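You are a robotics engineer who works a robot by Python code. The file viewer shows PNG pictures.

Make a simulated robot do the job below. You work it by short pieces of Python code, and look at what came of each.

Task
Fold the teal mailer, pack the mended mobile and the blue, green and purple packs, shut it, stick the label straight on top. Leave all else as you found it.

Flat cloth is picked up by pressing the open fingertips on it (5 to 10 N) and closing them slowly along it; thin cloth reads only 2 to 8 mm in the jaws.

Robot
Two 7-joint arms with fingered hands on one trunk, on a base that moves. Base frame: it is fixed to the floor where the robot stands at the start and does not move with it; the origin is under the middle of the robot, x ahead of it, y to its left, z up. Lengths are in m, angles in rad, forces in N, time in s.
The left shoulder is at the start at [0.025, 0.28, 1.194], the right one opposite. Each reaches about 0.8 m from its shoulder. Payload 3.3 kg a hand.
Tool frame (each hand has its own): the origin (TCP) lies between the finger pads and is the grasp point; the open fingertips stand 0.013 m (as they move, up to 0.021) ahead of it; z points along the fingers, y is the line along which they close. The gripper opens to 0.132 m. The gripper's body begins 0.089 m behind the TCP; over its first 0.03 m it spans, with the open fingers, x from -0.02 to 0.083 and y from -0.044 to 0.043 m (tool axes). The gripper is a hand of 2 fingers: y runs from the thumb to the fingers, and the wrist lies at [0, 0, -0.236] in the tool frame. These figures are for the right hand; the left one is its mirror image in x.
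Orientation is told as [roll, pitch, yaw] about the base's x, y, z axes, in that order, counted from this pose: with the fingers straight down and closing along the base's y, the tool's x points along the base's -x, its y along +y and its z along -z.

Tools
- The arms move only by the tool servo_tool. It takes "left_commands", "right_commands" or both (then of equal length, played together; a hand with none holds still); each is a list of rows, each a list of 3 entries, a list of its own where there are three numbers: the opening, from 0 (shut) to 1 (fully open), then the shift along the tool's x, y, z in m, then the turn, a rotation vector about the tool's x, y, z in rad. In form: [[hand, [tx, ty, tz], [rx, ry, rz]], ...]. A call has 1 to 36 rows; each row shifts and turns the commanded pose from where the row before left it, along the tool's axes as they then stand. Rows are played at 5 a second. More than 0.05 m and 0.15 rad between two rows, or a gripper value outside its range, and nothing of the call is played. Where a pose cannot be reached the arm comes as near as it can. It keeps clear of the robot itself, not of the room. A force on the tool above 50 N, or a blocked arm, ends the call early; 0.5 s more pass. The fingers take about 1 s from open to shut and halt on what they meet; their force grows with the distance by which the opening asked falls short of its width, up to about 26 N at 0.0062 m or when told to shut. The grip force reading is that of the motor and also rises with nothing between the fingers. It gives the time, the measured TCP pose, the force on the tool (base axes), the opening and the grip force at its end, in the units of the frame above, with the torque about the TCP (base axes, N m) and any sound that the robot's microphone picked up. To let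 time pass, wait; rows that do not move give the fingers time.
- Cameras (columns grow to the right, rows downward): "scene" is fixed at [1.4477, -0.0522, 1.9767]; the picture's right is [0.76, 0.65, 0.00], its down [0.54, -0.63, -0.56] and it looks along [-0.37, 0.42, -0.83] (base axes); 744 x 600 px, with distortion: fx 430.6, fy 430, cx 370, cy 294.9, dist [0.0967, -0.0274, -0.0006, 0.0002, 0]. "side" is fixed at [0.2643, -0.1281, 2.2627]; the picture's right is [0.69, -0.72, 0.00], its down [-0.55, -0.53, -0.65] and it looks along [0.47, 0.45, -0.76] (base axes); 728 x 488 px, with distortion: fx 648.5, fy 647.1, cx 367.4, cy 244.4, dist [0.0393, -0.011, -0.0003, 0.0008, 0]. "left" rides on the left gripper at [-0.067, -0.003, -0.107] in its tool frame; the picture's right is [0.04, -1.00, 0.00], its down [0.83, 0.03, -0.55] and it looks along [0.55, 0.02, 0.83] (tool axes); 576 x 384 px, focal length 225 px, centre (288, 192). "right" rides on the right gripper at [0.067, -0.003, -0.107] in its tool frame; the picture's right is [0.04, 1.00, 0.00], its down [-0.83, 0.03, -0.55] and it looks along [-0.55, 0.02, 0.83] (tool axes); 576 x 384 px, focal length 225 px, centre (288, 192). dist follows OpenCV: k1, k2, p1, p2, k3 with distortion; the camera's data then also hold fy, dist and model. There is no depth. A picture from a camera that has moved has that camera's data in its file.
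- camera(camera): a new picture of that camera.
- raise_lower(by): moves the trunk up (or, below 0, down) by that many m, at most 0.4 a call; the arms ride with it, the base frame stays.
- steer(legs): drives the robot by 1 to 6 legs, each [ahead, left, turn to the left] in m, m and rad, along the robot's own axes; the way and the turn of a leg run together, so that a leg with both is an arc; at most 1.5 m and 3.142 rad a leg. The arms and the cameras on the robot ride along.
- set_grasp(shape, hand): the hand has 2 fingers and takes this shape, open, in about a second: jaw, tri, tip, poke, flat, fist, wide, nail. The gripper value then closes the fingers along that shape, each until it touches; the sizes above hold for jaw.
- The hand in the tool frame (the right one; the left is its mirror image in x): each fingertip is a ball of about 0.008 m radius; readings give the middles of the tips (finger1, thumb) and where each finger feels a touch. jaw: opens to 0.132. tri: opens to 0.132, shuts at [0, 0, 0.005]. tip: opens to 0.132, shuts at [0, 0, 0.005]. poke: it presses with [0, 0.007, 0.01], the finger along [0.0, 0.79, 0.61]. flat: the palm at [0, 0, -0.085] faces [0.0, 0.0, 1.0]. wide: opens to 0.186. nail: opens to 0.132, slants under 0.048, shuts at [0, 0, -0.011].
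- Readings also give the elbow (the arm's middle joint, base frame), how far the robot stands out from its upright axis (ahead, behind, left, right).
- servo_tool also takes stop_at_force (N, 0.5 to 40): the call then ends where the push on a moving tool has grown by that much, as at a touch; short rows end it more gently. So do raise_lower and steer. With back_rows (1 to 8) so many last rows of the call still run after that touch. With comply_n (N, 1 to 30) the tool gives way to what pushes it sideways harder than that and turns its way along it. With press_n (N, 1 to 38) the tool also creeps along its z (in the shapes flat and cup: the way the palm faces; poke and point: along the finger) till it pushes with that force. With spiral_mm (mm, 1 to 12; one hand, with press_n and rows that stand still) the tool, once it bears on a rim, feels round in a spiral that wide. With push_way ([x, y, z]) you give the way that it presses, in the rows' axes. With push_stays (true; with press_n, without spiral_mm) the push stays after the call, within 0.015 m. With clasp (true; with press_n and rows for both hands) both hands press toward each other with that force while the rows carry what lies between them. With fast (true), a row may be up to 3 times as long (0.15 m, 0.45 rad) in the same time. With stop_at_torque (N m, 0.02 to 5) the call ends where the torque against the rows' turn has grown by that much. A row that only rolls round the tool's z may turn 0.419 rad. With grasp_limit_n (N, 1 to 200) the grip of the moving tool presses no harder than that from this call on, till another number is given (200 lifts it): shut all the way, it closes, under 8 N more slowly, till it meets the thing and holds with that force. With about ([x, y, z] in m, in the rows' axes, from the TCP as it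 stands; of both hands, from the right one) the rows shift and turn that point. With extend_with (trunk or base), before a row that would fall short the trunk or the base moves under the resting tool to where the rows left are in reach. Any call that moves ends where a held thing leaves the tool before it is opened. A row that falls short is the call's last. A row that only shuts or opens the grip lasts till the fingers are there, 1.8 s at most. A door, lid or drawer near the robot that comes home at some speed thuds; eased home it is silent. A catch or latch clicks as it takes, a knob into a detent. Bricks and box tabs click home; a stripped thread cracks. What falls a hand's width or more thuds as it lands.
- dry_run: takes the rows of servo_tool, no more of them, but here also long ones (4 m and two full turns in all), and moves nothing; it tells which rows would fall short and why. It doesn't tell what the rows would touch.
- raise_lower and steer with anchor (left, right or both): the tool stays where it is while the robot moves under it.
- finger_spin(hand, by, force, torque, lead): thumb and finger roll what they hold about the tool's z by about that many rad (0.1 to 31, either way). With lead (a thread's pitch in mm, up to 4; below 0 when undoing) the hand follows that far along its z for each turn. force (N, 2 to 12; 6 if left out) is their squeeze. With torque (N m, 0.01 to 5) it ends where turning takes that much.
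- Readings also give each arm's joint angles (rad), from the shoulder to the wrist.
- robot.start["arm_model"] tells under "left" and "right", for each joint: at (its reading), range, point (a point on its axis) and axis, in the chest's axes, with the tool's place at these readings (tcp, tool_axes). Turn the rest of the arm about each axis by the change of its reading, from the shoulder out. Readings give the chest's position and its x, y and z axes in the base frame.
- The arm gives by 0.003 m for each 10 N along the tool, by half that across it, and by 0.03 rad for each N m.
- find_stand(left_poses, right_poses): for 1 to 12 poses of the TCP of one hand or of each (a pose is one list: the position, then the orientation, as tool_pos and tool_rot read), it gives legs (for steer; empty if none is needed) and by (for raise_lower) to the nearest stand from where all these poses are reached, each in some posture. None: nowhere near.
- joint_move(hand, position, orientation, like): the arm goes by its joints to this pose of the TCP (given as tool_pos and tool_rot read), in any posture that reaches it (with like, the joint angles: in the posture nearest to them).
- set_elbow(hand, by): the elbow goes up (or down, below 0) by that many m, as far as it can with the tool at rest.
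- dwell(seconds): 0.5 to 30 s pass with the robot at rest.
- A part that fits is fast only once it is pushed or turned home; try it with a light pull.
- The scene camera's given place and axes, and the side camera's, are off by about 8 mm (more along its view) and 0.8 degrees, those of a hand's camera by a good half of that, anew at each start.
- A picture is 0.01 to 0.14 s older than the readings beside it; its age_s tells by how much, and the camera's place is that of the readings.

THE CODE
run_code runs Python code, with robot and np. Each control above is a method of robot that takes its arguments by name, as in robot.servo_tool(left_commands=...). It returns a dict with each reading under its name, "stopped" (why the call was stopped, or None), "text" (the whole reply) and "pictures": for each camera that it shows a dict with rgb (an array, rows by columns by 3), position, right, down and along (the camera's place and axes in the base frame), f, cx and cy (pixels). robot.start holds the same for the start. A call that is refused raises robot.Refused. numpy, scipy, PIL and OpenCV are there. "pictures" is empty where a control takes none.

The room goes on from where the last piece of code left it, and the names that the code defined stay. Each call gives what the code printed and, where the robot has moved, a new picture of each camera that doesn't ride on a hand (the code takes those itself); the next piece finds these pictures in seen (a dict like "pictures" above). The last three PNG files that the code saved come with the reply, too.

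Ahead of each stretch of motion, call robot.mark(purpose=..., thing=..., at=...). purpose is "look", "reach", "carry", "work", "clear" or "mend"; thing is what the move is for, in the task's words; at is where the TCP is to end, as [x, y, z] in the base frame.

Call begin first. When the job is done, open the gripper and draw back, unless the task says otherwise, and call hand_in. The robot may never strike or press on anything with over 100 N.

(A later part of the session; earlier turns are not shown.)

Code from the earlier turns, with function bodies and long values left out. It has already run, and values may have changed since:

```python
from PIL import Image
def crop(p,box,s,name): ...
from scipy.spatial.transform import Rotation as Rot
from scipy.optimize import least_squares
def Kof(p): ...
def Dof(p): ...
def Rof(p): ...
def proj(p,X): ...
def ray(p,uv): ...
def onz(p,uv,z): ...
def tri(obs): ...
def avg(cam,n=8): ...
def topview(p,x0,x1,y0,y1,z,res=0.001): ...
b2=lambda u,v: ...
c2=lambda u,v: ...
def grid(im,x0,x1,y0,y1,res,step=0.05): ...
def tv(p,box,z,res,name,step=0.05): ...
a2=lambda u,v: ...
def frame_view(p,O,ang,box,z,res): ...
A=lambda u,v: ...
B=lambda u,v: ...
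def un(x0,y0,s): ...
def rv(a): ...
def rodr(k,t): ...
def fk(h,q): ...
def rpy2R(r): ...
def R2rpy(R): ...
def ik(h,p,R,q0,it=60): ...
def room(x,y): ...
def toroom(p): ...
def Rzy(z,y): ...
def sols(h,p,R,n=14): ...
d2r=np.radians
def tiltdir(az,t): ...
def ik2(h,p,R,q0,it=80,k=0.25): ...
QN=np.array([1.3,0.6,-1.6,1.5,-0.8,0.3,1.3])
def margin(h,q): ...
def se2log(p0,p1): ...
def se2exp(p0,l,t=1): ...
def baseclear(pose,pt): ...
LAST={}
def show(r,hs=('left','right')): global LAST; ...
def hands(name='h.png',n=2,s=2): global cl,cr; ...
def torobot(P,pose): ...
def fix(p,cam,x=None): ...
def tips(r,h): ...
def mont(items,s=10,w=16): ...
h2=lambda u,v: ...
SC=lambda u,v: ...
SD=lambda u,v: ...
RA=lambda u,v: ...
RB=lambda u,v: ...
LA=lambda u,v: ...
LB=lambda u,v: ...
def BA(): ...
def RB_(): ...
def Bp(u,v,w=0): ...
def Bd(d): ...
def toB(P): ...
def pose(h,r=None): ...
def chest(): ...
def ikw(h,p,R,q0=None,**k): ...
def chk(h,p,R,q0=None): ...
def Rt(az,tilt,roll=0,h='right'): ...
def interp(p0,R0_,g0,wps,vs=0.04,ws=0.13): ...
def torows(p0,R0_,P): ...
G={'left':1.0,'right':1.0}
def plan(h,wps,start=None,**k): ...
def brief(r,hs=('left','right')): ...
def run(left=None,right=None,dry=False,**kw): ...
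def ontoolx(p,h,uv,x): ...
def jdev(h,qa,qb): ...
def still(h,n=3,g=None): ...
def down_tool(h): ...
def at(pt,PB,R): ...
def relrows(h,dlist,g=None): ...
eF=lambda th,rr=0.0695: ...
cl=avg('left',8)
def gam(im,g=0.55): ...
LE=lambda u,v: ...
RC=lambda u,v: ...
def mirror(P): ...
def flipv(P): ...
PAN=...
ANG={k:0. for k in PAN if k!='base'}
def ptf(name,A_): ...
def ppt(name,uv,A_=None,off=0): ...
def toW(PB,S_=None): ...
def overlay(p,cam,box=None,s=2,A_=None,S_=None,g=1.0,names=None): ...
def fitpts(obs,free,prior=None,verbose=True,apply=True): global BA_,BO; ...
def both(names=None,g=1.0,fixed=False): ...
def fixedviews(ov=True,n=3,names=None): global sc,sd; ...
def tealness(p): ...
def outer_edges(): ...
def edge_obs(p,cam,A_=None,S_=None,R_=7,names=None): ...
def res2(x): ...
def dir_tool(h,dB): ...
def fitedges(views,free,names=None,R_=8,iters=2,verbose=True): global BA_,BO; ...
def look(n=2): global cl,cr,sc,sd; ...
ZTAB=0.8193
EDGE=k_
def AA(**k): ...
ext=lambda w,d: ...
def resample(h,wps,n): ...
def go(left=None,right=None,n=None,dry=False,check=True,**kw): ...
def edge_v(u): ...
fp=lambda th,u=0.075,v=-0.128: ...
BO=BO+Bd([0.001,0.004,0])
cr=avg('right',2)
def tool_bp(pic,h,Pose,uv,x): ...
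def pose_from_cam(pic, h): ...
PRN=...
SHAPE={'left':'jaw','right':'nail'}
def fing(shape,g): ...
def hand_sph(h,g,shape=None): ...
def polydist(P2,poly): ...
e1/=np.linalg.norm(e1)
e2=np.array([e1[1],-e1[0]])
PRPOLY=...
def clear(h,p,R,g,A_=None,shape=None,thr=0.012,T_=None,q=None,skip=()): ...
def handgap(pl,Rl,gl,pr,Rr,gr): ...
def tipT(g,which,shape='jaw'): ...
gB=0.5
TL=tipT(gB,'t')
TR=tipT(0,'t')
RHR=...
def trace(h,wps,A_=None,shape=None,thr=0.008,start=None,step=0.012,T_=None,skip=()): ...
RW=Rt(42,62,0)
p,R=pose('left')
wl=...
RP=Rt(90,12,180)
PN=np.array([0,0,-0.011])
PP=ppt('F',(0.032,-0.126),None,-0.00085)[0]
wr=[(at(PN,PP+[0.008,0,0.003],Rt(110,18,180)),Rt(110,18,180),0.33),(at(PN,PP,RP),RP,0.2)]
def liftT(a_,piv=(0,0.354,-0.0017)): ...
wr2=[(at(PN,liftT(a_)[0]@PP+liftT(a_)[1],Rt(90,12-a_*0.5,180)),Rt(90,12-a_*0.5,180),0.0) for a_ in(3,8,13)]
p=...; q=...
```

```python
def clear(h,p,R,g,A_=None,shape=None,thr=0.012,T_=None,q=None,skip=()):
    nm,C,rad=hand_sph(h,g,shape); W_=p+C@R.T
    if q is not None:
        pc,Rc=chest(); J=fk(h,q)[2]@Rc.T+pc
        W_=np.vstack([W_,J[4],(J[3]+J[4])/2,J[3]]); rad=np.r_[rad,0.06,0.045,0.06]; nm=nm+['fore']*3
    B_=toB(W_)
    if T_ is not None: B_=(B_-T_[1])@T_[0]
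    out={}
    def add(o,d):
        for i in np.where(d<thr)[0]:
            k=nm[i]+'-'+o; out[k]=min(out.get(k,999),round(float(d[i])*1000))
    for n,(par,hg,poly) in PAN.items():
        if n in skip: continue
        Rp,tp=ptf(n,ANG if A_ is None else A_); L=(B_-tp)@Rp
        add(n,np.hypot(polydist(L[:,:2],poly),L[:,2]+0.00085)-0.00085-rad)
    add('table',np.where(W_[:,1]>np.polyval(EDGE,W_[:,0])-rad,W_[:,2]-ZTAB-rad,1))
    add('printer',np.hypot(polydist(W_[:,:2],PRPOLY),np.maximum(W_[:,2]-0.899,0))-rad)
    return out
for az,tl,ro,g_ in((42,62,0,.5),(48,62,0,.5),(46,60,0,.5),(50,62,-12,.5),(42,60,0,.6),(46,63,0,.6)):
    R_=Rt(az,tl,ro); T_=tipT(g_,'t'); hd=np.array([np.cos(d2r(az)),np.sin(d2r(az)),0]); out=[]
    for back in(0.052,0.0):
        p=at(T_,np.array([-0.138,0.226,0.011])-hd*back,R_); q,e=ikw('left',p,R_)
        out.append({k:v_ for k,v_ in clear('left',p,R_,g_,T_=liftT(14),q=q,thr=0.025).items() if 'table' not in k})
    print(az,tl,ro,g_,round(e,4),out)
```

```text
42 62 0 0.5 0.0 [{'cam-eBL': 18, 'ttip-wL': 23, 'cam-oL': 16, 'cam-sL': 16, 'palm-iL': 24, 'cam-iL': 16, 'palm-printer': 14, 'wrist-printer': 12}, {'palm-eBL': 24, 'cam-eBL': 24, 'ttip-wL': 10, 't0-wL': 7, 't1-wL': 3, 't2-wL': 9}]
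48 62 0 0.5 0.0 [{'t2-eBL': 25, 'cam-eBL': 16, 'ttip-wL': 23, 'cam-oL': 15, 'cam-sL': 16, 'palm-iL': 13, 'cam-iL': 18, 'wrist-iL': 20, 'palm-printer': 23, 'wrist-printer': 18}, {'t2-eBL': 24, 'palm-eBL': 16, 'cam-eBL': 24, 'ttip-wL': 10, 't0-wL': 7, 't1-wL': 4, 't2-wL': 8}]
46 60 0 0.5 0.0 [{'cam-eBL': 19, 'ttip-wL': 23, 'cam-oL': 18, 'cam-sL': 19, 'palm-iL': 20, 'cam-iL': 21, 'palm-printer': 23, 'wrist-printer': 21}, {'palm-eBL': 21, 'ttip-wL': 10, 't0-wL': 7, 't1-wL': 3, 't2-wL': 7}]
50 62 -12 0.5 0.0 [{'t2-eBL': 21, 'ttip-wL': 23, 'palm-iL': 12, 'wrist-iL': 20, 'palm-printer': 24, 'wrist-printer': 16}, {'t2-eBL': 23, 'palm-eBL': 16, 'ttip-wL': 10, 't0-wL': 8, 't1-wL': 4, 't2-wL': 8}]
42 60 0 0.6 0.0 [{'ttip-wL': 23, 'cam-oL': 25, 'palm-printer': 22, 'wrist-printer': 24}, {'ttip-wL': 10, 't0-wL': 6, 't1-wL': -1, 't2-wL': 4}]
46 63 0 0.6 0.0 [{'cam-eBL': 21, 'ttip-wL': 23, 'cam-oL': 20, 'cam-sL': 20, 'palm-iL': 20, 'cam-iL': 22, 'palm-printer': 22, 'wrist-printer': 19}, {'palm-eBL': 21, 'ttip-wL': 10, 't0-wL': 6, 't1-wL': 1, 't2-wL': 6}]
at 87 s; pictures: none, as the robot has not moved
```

```python
robot.mark(purpose='reach',thing='front wall of the teal mailer',at=wr[-1][0].tolist())
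r=go(right=wr,n=6)
r=run(right=still('right',1,0.0),grasp_limit_n=14)
gB=0.55; TL=tipT(gB,'t'); RW=Rt(45,61,0); hd=np.array([.7071,.7071,0]); PI=np.array([-0.138,0.226,0.011])
p,R=pose('left')
wl=[(p+[0,0,0.025],R,1.0),(Bp(-0.135,0.125,0.075),Rt(40,35,0),0.7),(at(TL,PI-hd*0.052+[0,0,0.012],RW),RW,gB)]
trace('left',wl,thr=0.02)
robot.mark(purpose='reach',thing='back wall and lid of the teal mailer',at=wl[-1][0].tolist())
r=go(left=wl); V=look(); both()
```

```text
t 89.3 stopped: None {'left_still pressing with': 16, 'left_touch': [[-0.0042, 0.0802, 0.0107], None], "right joints allow a turn about the tool's z of": [2.443, -3.491]}
  right tcpB [ 0.0336 -0.0863  0.0391] zB [-0.    0.21 -0.98] F_B [-0.1 -0.2 -0.2] gap 0.0247 gf 0.0 tipsB [[0.0335, -0.1096, 0.0452], [0.0339, -0.068, 0.0539]] q [1.52, 0.03, -2.11, 2.18, -1.25, -0.54, 0.5]
t 91.1 stopped: None {'left_mean force': [0.87, 1.92, 16.03], 'left_still pressing with': 16, 'left_touch': [[-0.0042, 0.0813, 0.0111], None], 'right_mean force': [0.03, -0.26, 0.27], 'right_touch': [[0.0001, 0.0012, -0.011], [-0.0016, -0.0031, -0.0081]], "right joints allow a turn about the tool's z of": [2.443, -3.491]}
  right tcpB [ 0.0336 -0.0861  0.0387] zB [-0.    0.21 -0.98] F_B [-0.1 -0.1 -0.2] gap 0.0 gf 14.5 tipsB [[0.034, -0.0941, 0.0478], [0.0342, -0.0799, 0.0529]] q [1.52, 0.03, -2.11, 2.18, -1.25, -0.54, 0.5]
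left n 22 margin 0.17 err 0.0 {'ftip-base': (8, 0), 'f0-base': (15, 0), 'ttip-oL': (15, 0), 'ttip-sL': (15, 0), 'ttip-iL': (17, 0), 'ftip-table': (9, 0), 'f0-table': (17, 0), 'ttip-table': (16, 21), 'ttip-wL': (20, 21), 't0-table': (18, 21)}
t 94.9 stopped: None {'right_touch': [[0.0002, 0.001, -0.0112], [-0.0017, -0.0029, -0.0077]], "left joints allow a turn about the tool's z of": [4.712, -3.142]}
  left tcpB [-0.1639  0.2015  0.0607] zB [ 0.61  0.61 -0.51] F_B [-0.3  0.7  0.2] gap 0.0727 gf 0.1 tipsB [[-0.144, 0.2193, 0.0959], [-0.1783, 0.1892, 0.0196]] q [1.09, 0.58, -1.83, 1.5, 0.1, -0.31, 1.28]
at 95 s; pictures: scene, side, hl.png, hr.png
```

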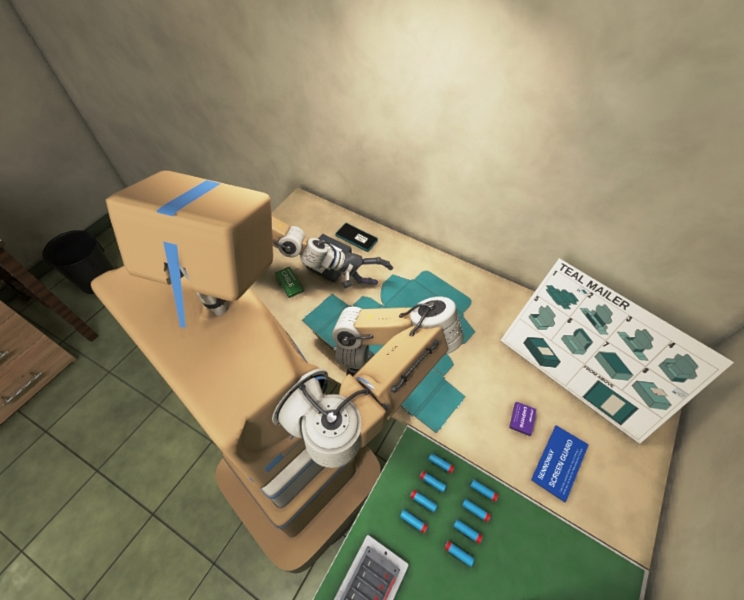

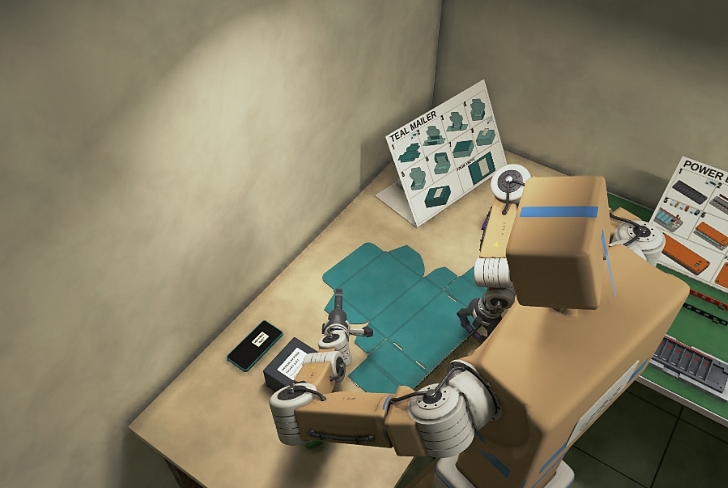

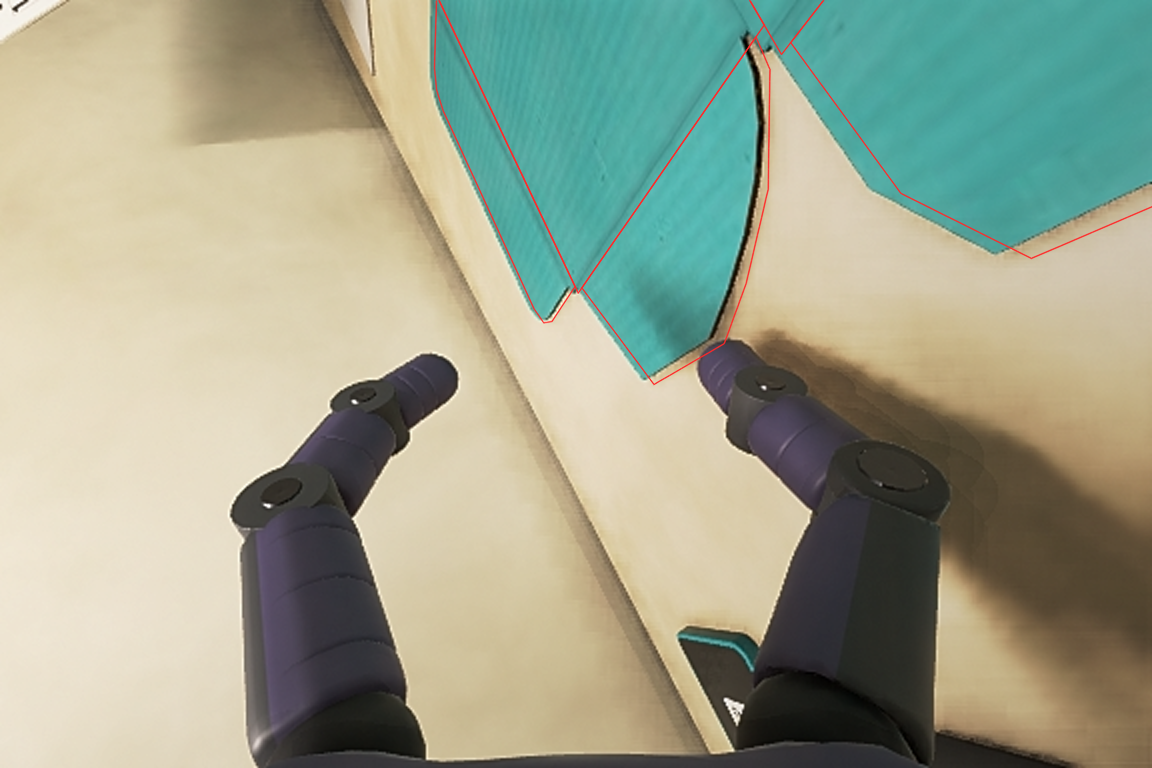

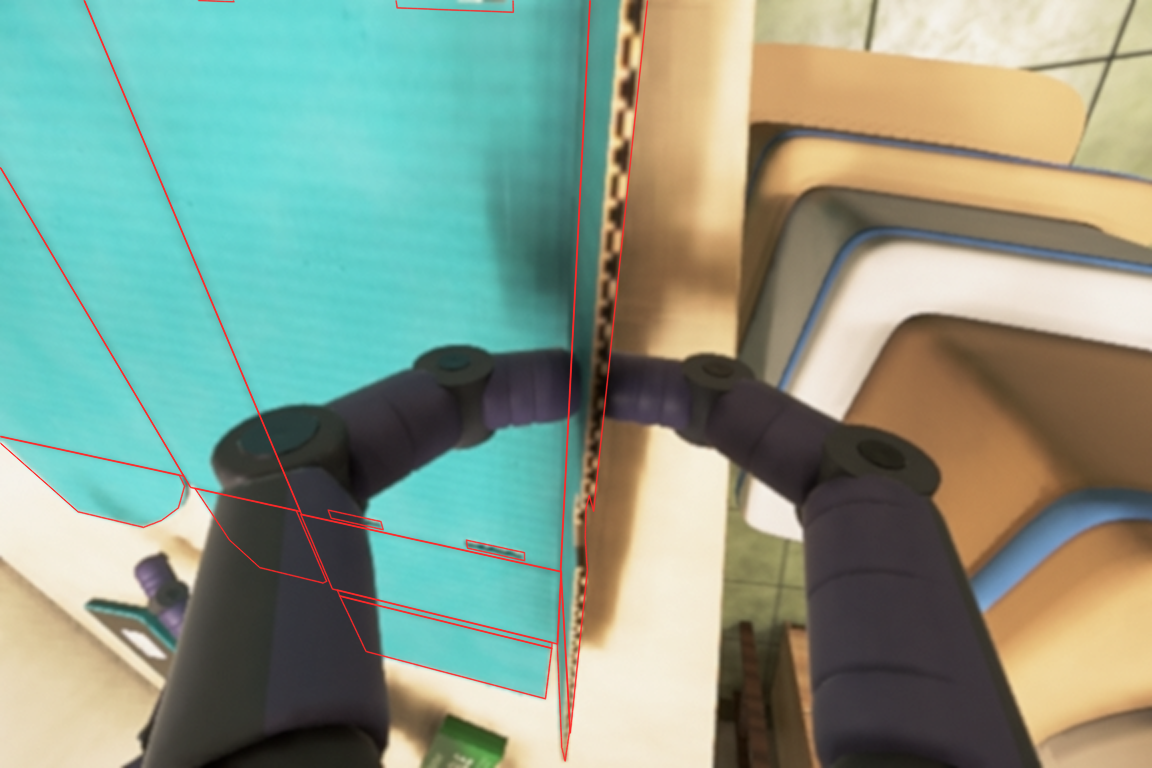

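```python
def camoff(pic,cam,obs,A_=None):
    pf=fix(pic,cam)
    def res(x):
        q=dict(pf); q['position']=pf['position']+Bd(x/1000)
        return np.r_[np.concatenate([proj(q,toW(ppt(n,uv,A_)))[0]-px for n,uv,px in obs]),x*0.1]
    s_=least_squares(res,np.zeros(3)); print('true hand - reading (mm, box axes)',s_.x.round(1),'res',s_.fun[:-3].round(1)); return s_.x/1000
offL=camoff(cl,'left',[('eBL',(-.157,.1385),h2(869,187)),('eBL',(-.181,.126),h2(996,253)),('wL',(-.166,.261),h2(645,378)),('lid',(-.103,.289),h2(572,288)),('lid',(-.103,.146),h2(746,35)),('wL',(-.166,.208),h2(710,338))])
PP=toB(tips(LAST,'right')).mean(0); R1=pose('right')[1]
def lifted(a_,f=0.5): 
    R_=rodr(Bd([1,0,0]),-d2r(a_*f))@R1; return (at(PN,liftT(a_)[0]@PP+liftT(a_)[1],R_),R_,0.0)
robot.mark(purpose='work',thing='teal mailer (lift its front)',at=lifted(14)[0].tolist())
r=go(right=[lifted(a_,0.7) for a_ in(4,9,14)],n=7)
def ov_T(pic,cam,T_,A_=None,name='a.png',**k):
    global toW
    old=toW; toW=lambda PB,S_=None: old(np.atleast_2d(PB)@T_[0].T+T_[1],S_)
    try: im=overlay(pic,cam,A_=A_,**k)
    finally: toW=old
    if name: Image.fromarray(im).save(name)
    return im
V=look(); ov_T(cl,'left',liftT(14),name='hl.png'); ov_T(cr,'right',liftT(14),name='hr.png')
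Image.fromarray(np.hstack([ov_T(sc,'scene',liftT(14),name=None,box=(310,215,510,425),s=4),ov_T(sd,'side',liftT(14),name=None,box=(300,185,510,395),s=4)])).save('fx.png')
```

```text
true hand - reading (mm, box axes) [-4.  -4.3  0.1] res [ 2.3  1.6 -1.4 -0.7  0.4  0.3  0.2  0.8 -1.7 -1.3  0.9 -0.3]
t 97.3 stopped: None {'right_touch': [[0.0003, -0.0006, -0.0103], [0.0002, -0.0033, -0.0096]], "right joints allow a turn about the tool's z of": [2.618, -3.316]}
  right tcpB [ 0.033  -0.0602  0.1448] zB [-0.    0.03 -1.  ] F_B [-0.7  0.2 -0.4] gap 0.0 gf 13.7 tipsB [[0.0334, -0.0665, 0.1552], [0.0336, -0.0516, 0.1577]] q [1.85, 0.18, -1.91, 2.17, -1.2, 0.02, 0.32]
at 97 s; pictures: scene, side, hl.png, hr.png, fx.png
```

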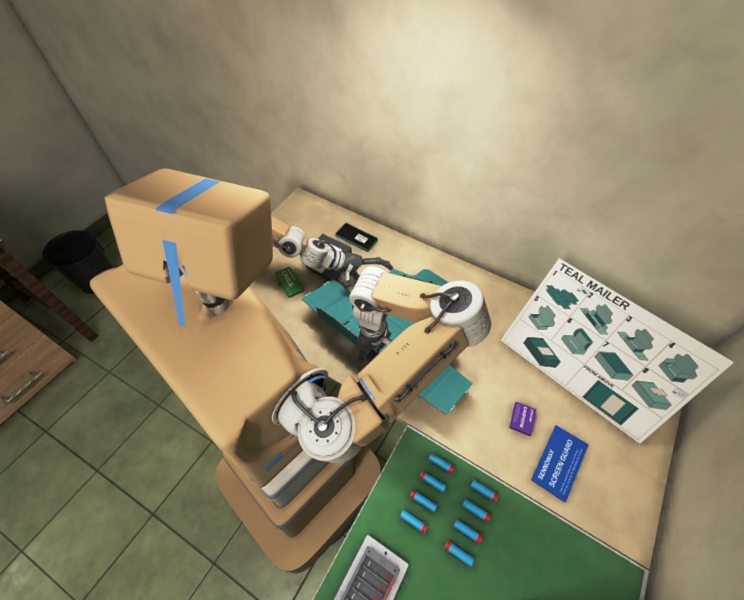

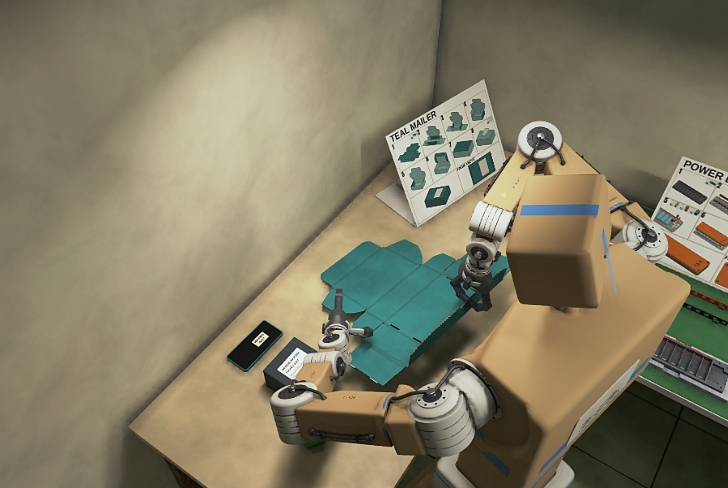

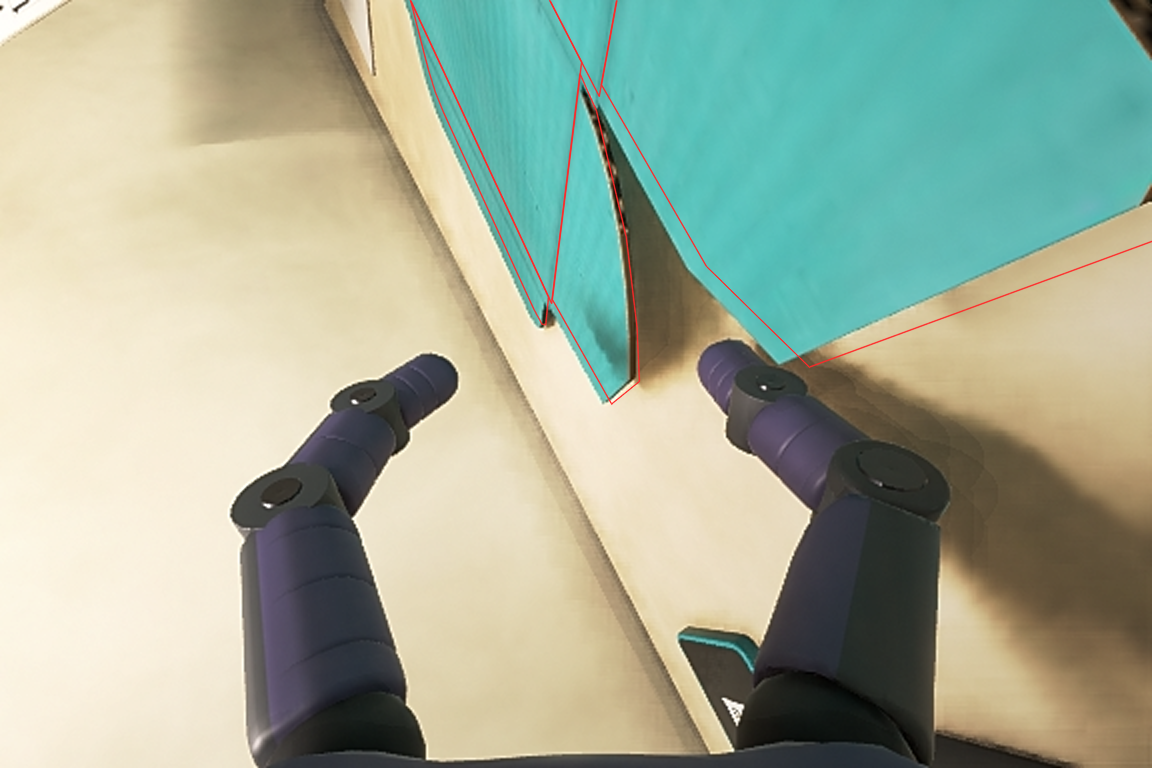

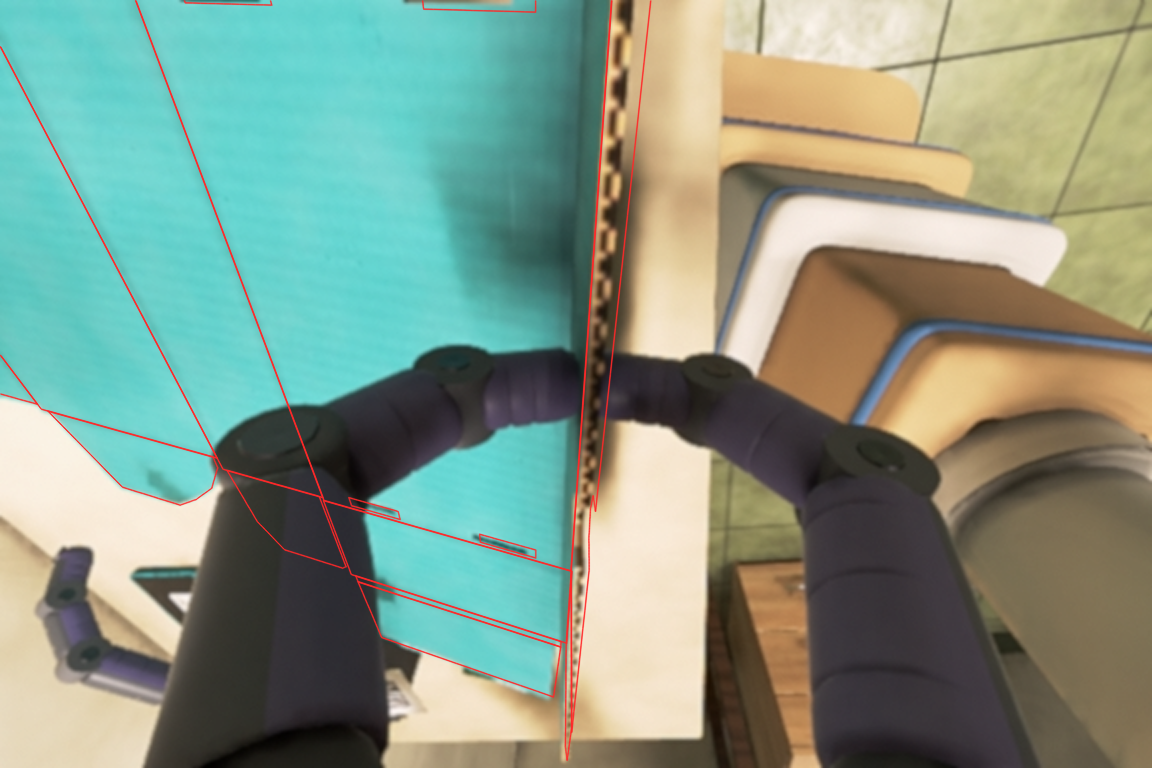

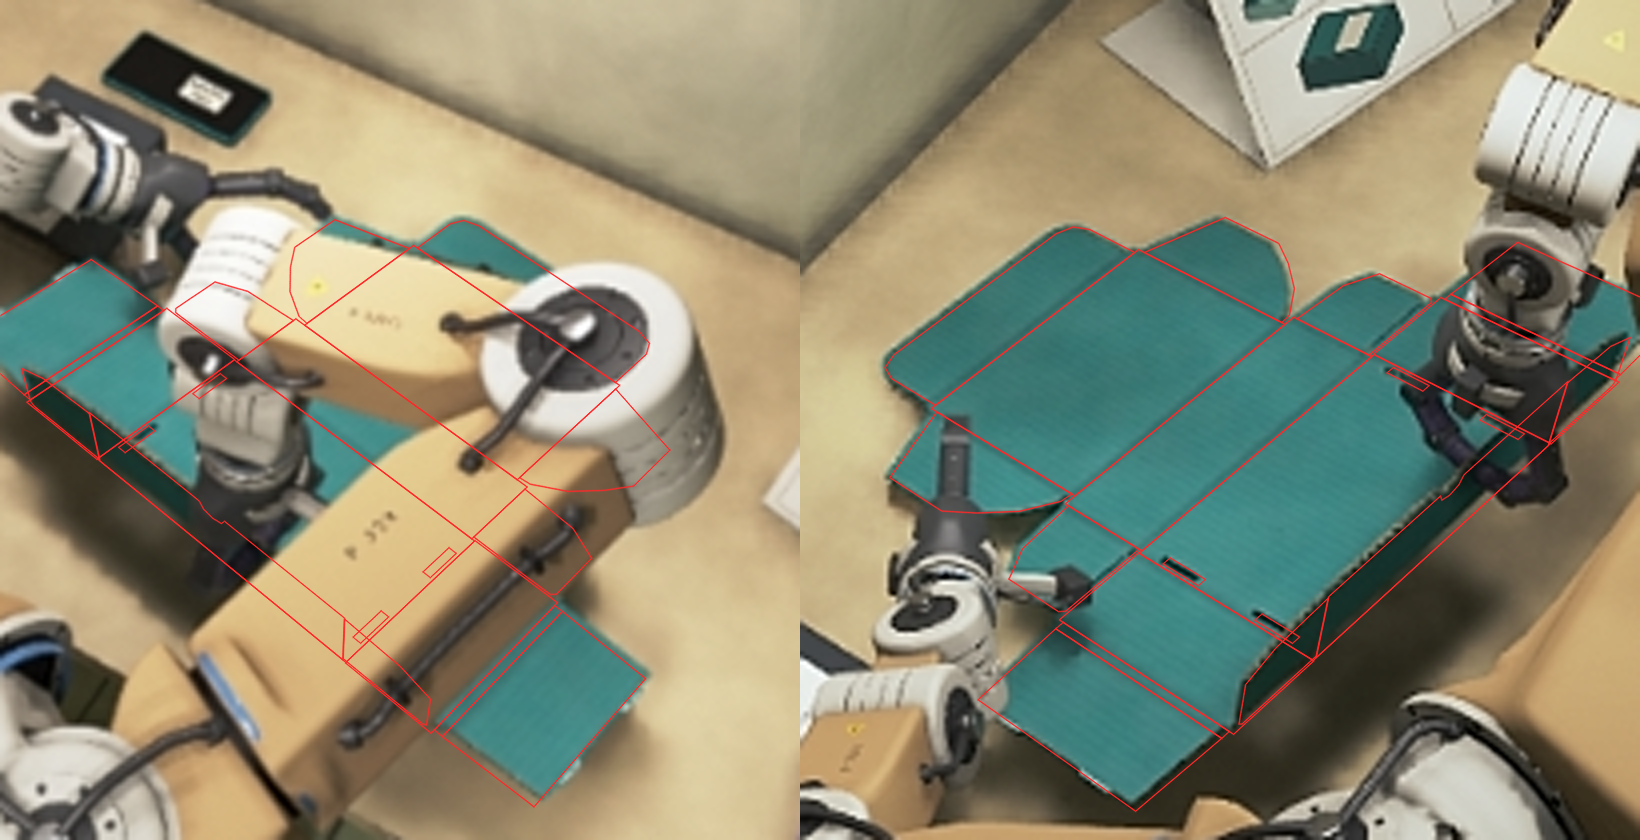

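```python
wl=[(at(TL,PI-offL-hd*0.045+[0,0,0.002],RW),RW,gB),(at(TL,PI-offL+[0,0,0.001],RW),RW,gB)]
robot.mark(purpose='reach',thing='back wall and lid of the teal mailer',at=wl[-1][0].tolist())
r=go(left=wl,n=6)
cl=avg('left',2); ov_T(cl,'left',liftT(14),name='hl.png')
def holdpose(h,R_,g_,uv,shape=None):
    nm,C,rad=hand_sph(h,g_,shape); Bc=(C@R_.T)@RB_(); i=np.argmin(Bc[:,2]-rad)
    return Bp(uv[0]-Bc[i,0],uv[1]-Bc[i,1],rad[i]-Bc[i,2]),nm[i]
best=[]
for shp in('nail','jaw'):
 for az in(135,150,165,180):
  for tl in(30,40,50):
   for ro in(0,45,90,135,180,225,270,315):
    R_=Rt(az,tl,ro)
    for uv in((0.085,-0.02),(0.085,-0.04),(0.085,0.0)):
        p,cn=holdpose('right',R_,0,uv,shp)
        c_=clear('right',p,R_,0,AA(B=133),shp,thr=0.03,skip=('base','oR','sR','iR')); c_={k:v_ for k,v_ in c_.items() if 'table' not in k}
        best.append((min(list(c_.values())+[30]),shp,az,tl,ro,uv,cn))
best.sort(key=lambda t:-t[0])
for b_ in best[:14]: print(b_)
```

```text
t 99.1 stopped: None {'right_touch': [[-0.0002, -0.0002, -0.01], [0.0002, -0.0043, -0.0096]], "left joints allow a turn about the tool's z of": [4.887, -3.142]}
  left tcpB [-0.1205  0.2409  0.0524] zB [ 0.62  0.62 -0.49] F_B [0.4 0.  0. ] gap 0.0727 gf 0.0 tipsB [[-0.1023, 0.2591, 0.0884], [-0.133, 0.2282, 0.0108]] q [1.05, 0.37, -1.77, 1.18, 0.08, -0.19, 1.32]
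(4, 'jaw', 150, 40, 315, (0.085, -0.04), 'ttip')
(3, 'jaw', 135, 40, 315, (0.085, -0.04), 'ttip')
(0, 'jaw', 135, 30, 315, (0.085, -0.04), 'ttip')
(0, 'jaw', 135, 40, 315, (0.085, -0.02), 'ttip')
(0, 'jaw', 150, 50, 270, (0.085, -0.02), 'ftip')
(-1, 'jaw', 150, 50, 315, (0.085, -0.04), 'ttip')
(-2, 'nail', 150, 40, 315, (0.085, -0.04), 't1')
(-3, 'nail', 150, 50, 0, (0.085, -0.04), 't1')
(-3, 'jaw', 165, 50, 270, (0.085, -0.04), 'ftip')
(-4, 'nail', 135, 40, 315, (0.085, -0.04), 't1')
(-4, 'jaw', 165, 50, 0, (0.085, -0.04), 'ttip')
(-4, 'jaw', 165, 50, 180, (0.085, -0.04), 'ftip')
(-4, 'jaw', 165, 50, 270, (0.085, -0.02), 'ftip')
(-4, 'jaw', 180, 50, 315, (0.085, -0.04), 'ttip')
at 99 s; pictures: scene, side, hl.png
```

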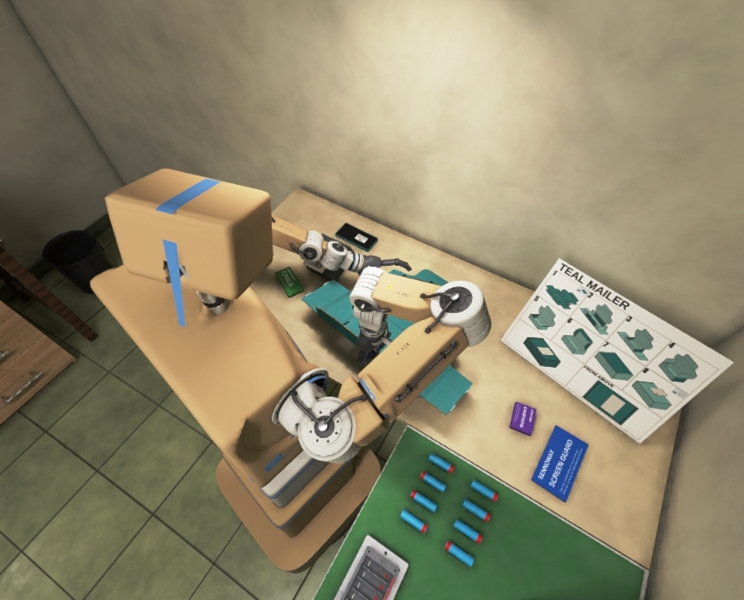

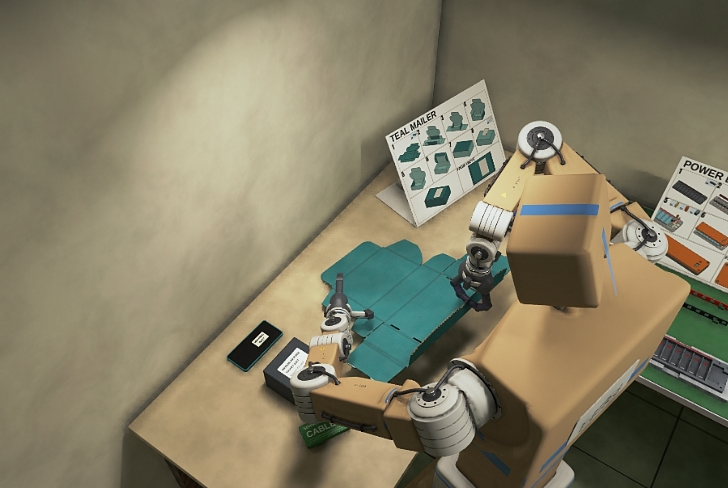

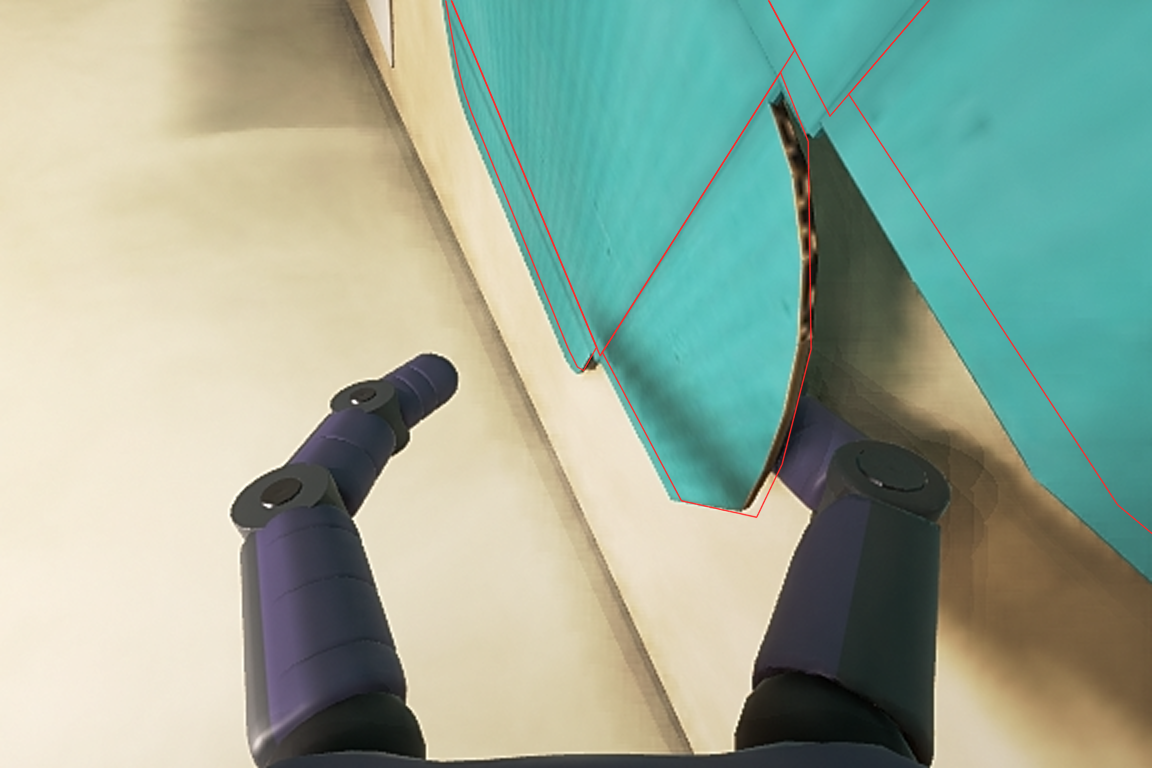

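```python
robot.mark(purpose='work',thing='teal mailer (set its front down)',at=lifted(0.7)[0].tolist())
r=go(right=[lifted(a_,0.7) for a_ in(9,4,0.7)],n=7)
p,R=pose('right')
robot.mark(purpose='clear',thing='front wall of the teal mailer',at=(p+Bd([0.01,0.01,0.05])).tolist())
r=run(right=plan('right',[(p,R,0.15),(p+Bd([0,0,0.012]),R,0.25),(p+Bd([0.01,0.008,0.05]),R,0.3,2)]),grasp_limit_n=200)
r=robot.set_grasp(shape='jaw',hand='right'); SHAPE['right']='jaw'; G['right']=1.0; brief(r)
V=look(); both(); fixedviews()
```

```text
t 100.8 stopped: None {'left_touch': [None, [-0.0017, -0.0465, -0.038]], 'right_touch': [[-0.0006, 0.0008, -0.0112], [-0.0016, -0.0031, -0.0079]], "right joints allow a turn about the tool's z of": [2.443, -3.491]}
  right tcpB [ 0.0352 -0.0852  0.0463] zB [-0.    0.2  -0.98] F_B [0.2 0.7 0.5] gap 0.0 gf 14.0 tipsB [[0.0356, -0.0932, 0.0555], [0.0358, -0.0789, 0.0604]] q [1.59, 0.01, -2.14, 2.2, -1.19, -0.49, 0.52]
t 103.1 stopped: None {'left_touch': [None, [-0.0016, -0.0456, -0.037]], "right joints allow a turn about the tool's z of": [2.443, -3.491]}
  right tcpB [ 0.0449 -0.0784  0.0956] zB [-0.    0.2  -0.98] F_B [-0.4 -0.7 -0.8] gap 0.038 gf 0.1 tipsB [[0.0449, -0.1075, 0.1011], [0.0451, -0.0528, 0.112]] q [1.74, 0.07, -2.04, 2.33, -1.23, -0.35, 0.57]
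t 104.0 stopped: None {'left_touch': [None, [-0.0023, -0.0465, -0.037]]}
  left tcpB [-0.1208  0.2408  0.0523] zB [ 0.62  0.62 -0.49] F_B [ 0.4  0.3 -0.9] gap 0.0726 gf 0.0 tipsB [[-0.1027, 0.259, 0.0884], [-0.1329, 0.2276, 0.0106]] q [1.07, 0.37, -1.8, 1.19, 0.09, -0.2, 1.35]
  right tcpB [ 0.0449 -0.0785  0.0956] zB [-0.    0.2  -0.98] F_B [0.3 0.2 0.1] gap 0.1272 gf 0.0 tipsB [[0.0456, -0.1493, 0.0757], [0.0441, -0.0061, 0.1052]] q [1.74, 0.07, -2.04, 2.33, -1.23, -0.35, 0.57]
at 104 s; pictures: scene, side, hl.png, hr.png, fx.png
```

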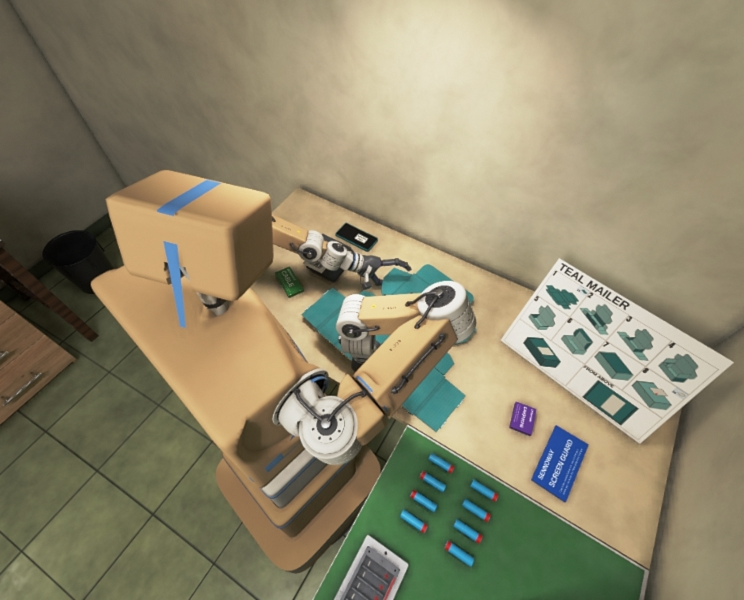

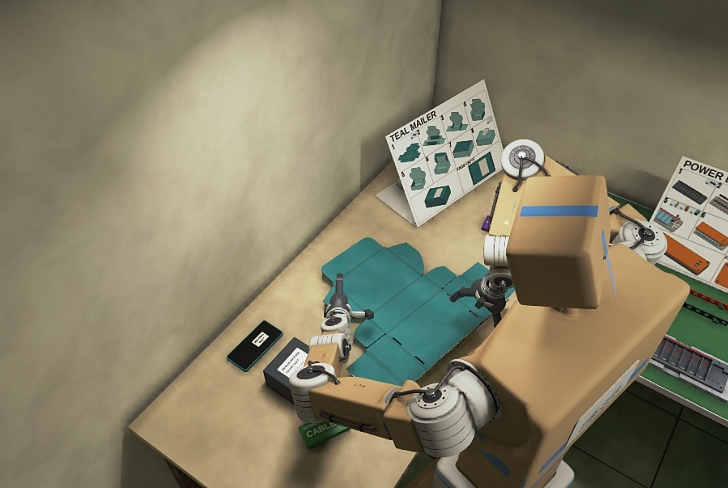

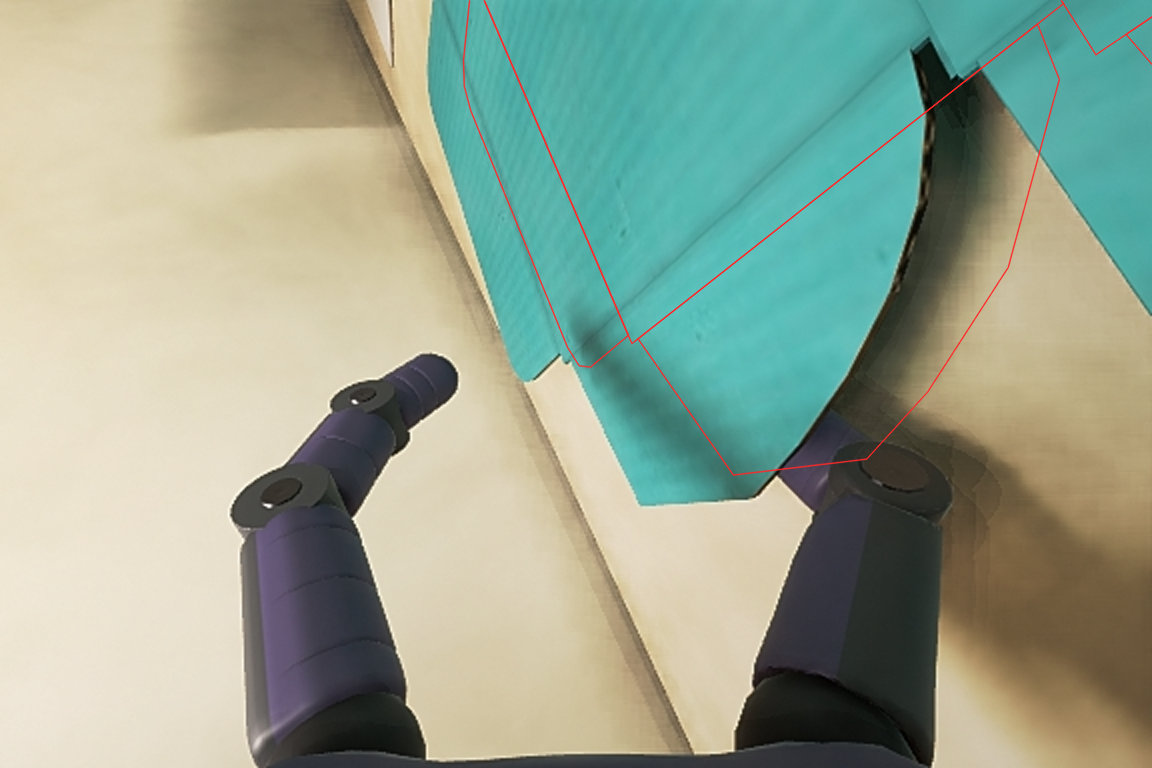

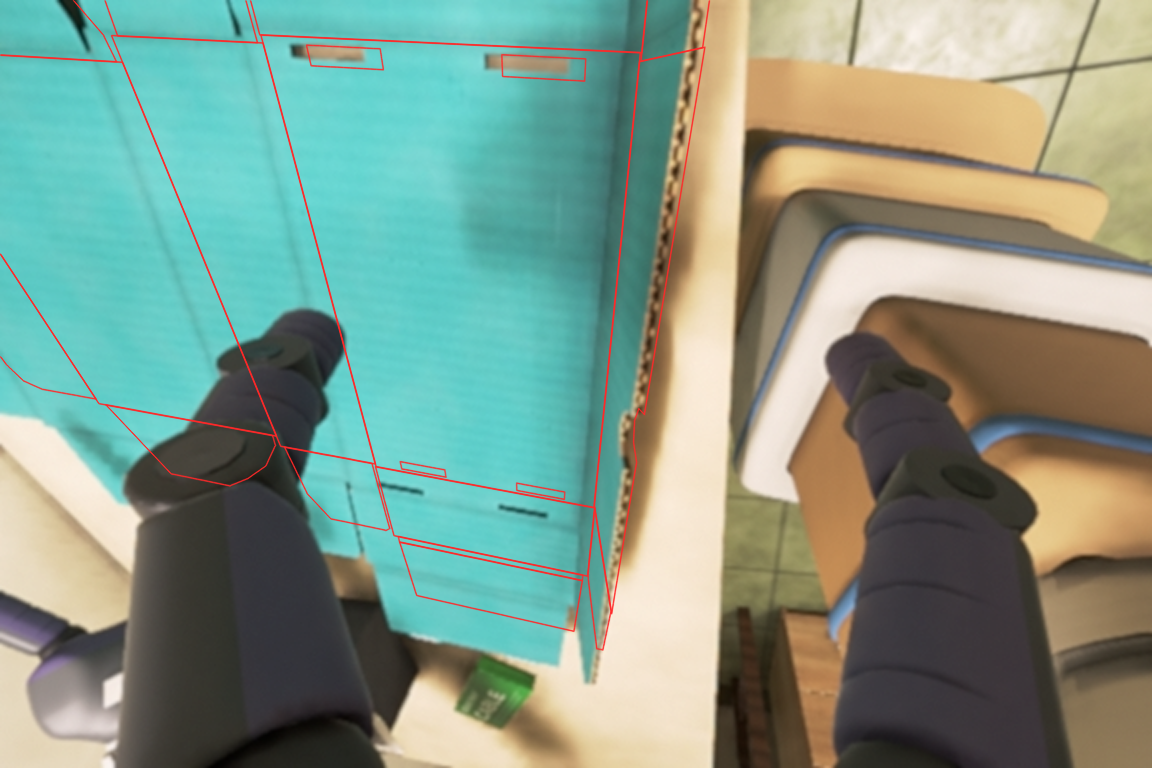

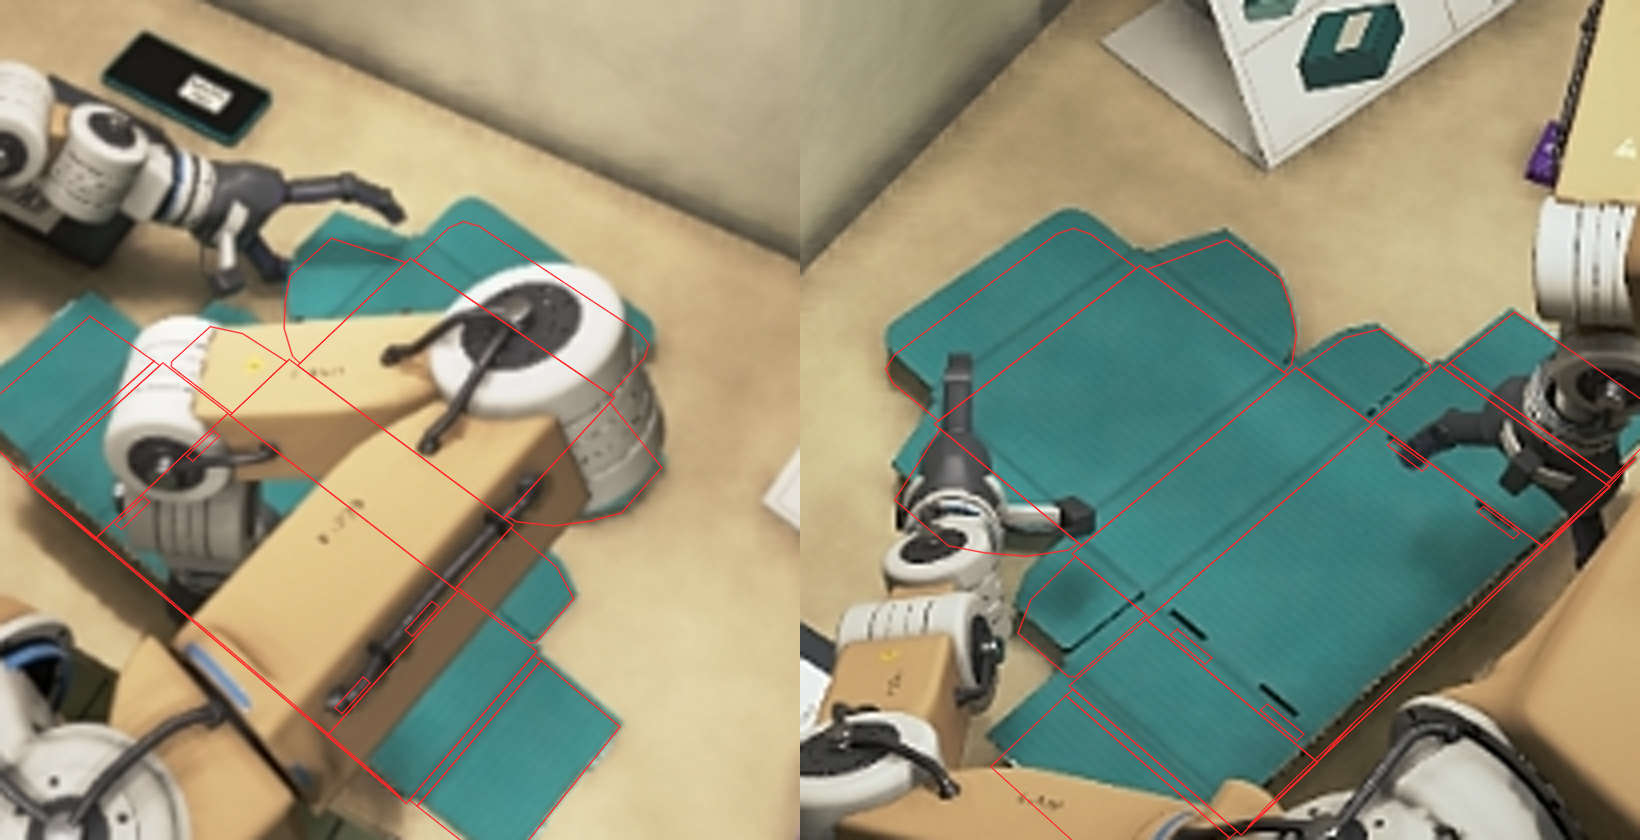

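```python
BO=BO+Bd([0.002,0.004,0])
RHR=Rt(145,40,315); ph,cn=holdpose('right',RHR,0,(0.082,-0.033)); print(cn,toB(ph),chk('right',ph,RHR,LAST['right_joint angles']))
print(clear('right',ph,RHR,0,AA(B=133),thr=0.015))
p,R=pose('right')
Rm=R@rv(Rot.from_matrix(R.T@RHR).as_rotvec()*0.5); print(np.degrees(Rot.from_matrix(R.T@RHR).magnitude()))
wr=[(p+Bd([0.005,0.025,0.025]),R,0.6),(Bp(0.065,-0.02,0.10),Rm,0.1),(ph+Bd([0,0.008,0.045]),RHR,0.0),(ph+Bd([0,0,0.018]),RHR,0.0)]
trace('right',wr,thr=0.015)
if go(right=wr,dry=True):
    robot.mark(purpose='work',thing='base of the teal mailer (hold down)',at=ph.tolist())
    r=go(right=wr)
    r=run(right=plan('right',[(ph+[0,0,0.002],RHR,0.0,4)])+still('right',4),press_n=22,push_stays=True,push_way=down_tool('right')); brief(r,['left'])
    ANG['B']=12; V=look(); both(); fixedviews()
```

```text
ttip [ 0.0774 -0.0371  0.0167] err 0.0 mg 0.43 q [ 0.87  1.01 -1.72  2.09 -0.24 -0.44  0.24] elbowB [ 0.42 -0.21  0.33]
{'ftip-base': 8, 'f0-base': 14, 'ttip-base': 0, 't0-base': 2, 't1-base': 6, 'cam-F': 13, 'palm-eFR': 11, 'cam-eFR': 6, 'palm-wR': 13, 'wrist-wR': 2, 't0-oR': 15, 't1-oR': 11, 'ftip-table': 9, 'ttip-table': 2, 't0-table': 4, 't1-table': 8}
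89.28281506291333
right n 26 margin 0.21 err 0.0 {}
DRY 16 every row is in reach
right fingertips at the last pose, as now bent (base frame): [[1.102, 0.353, 0.887], [1.227, 0.39, 0.82]]
t 108.4 stopped: None {'left_touch': [None, [-0.0019, -0.0463, -0.0367]], "right joints allow a turn about the tool's z of": [2.618, -3.316]}
  right tcpB [ 0.079  -0.035   0.0353] zB [-0.53  0.37 -0.76] F_B [ 0.1  0.  -0.2] gap 0.0001 gf 26.2 tipsB [[0.0737, -0.0345, 0.0335], [0.0818, -0.0322, 0.0292]] q [1.13, 1.01, -2.0, 2.16, -0.15, -0.46, 0.33]
t 110.2 stopped: None {'left_mean force': [-0.54, -0.52, -2.02], 'left_touch': [None, [-0.0032, -0.0467, -0.0372]], 'right_mean force': [7.18, 3.21, 23.04], 'right_still pressing with': 22, "right joints allow a turn about the tool's z of": [2.793, -3.316]}
  right tcpB [ 0.0793 -0.0329  0.0135] zB [-0.53  0.38 -0.76] F_B [ 6.6  3.5 21.5] gap 0.0001 gf 26.2 tipsB [[0.0715, -0.0326, 0.0122], [0.0793, -0.0317, 0.0122]] q [1.06, 0.98, -2.0, 2.08, -0.07, -0.43, 0.26]
t 110.2 stopped: None {'left_mean force': [-0.54, -0.52, -2.02], 'left_touch': [None, [-0.0032, -0.0467, -0.0372]], 'right_mean force': [7.18, 3.21, 23.04], 'right_still pressing with': 22, "right joints allow a turn about the tool's z of": [2.793, -3.316]}
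  left tcpB [-0.1216  0.2366  0.0512] zB [ 0.62  0.62 -0.49] F_B [-0.7  0.5 -2.3] gap 0.0726 gf 0.0 tipsB [[-0.1034, 0.2547, 0.0872], [-0.1339, 0.2236, 0.0095]] q [1.07, 0.37, -1.8, 1.18, 0.09, -0.19, 1.35]
at 110 s; pictures: scene, side, hl.png, hr.png, fx.png
```

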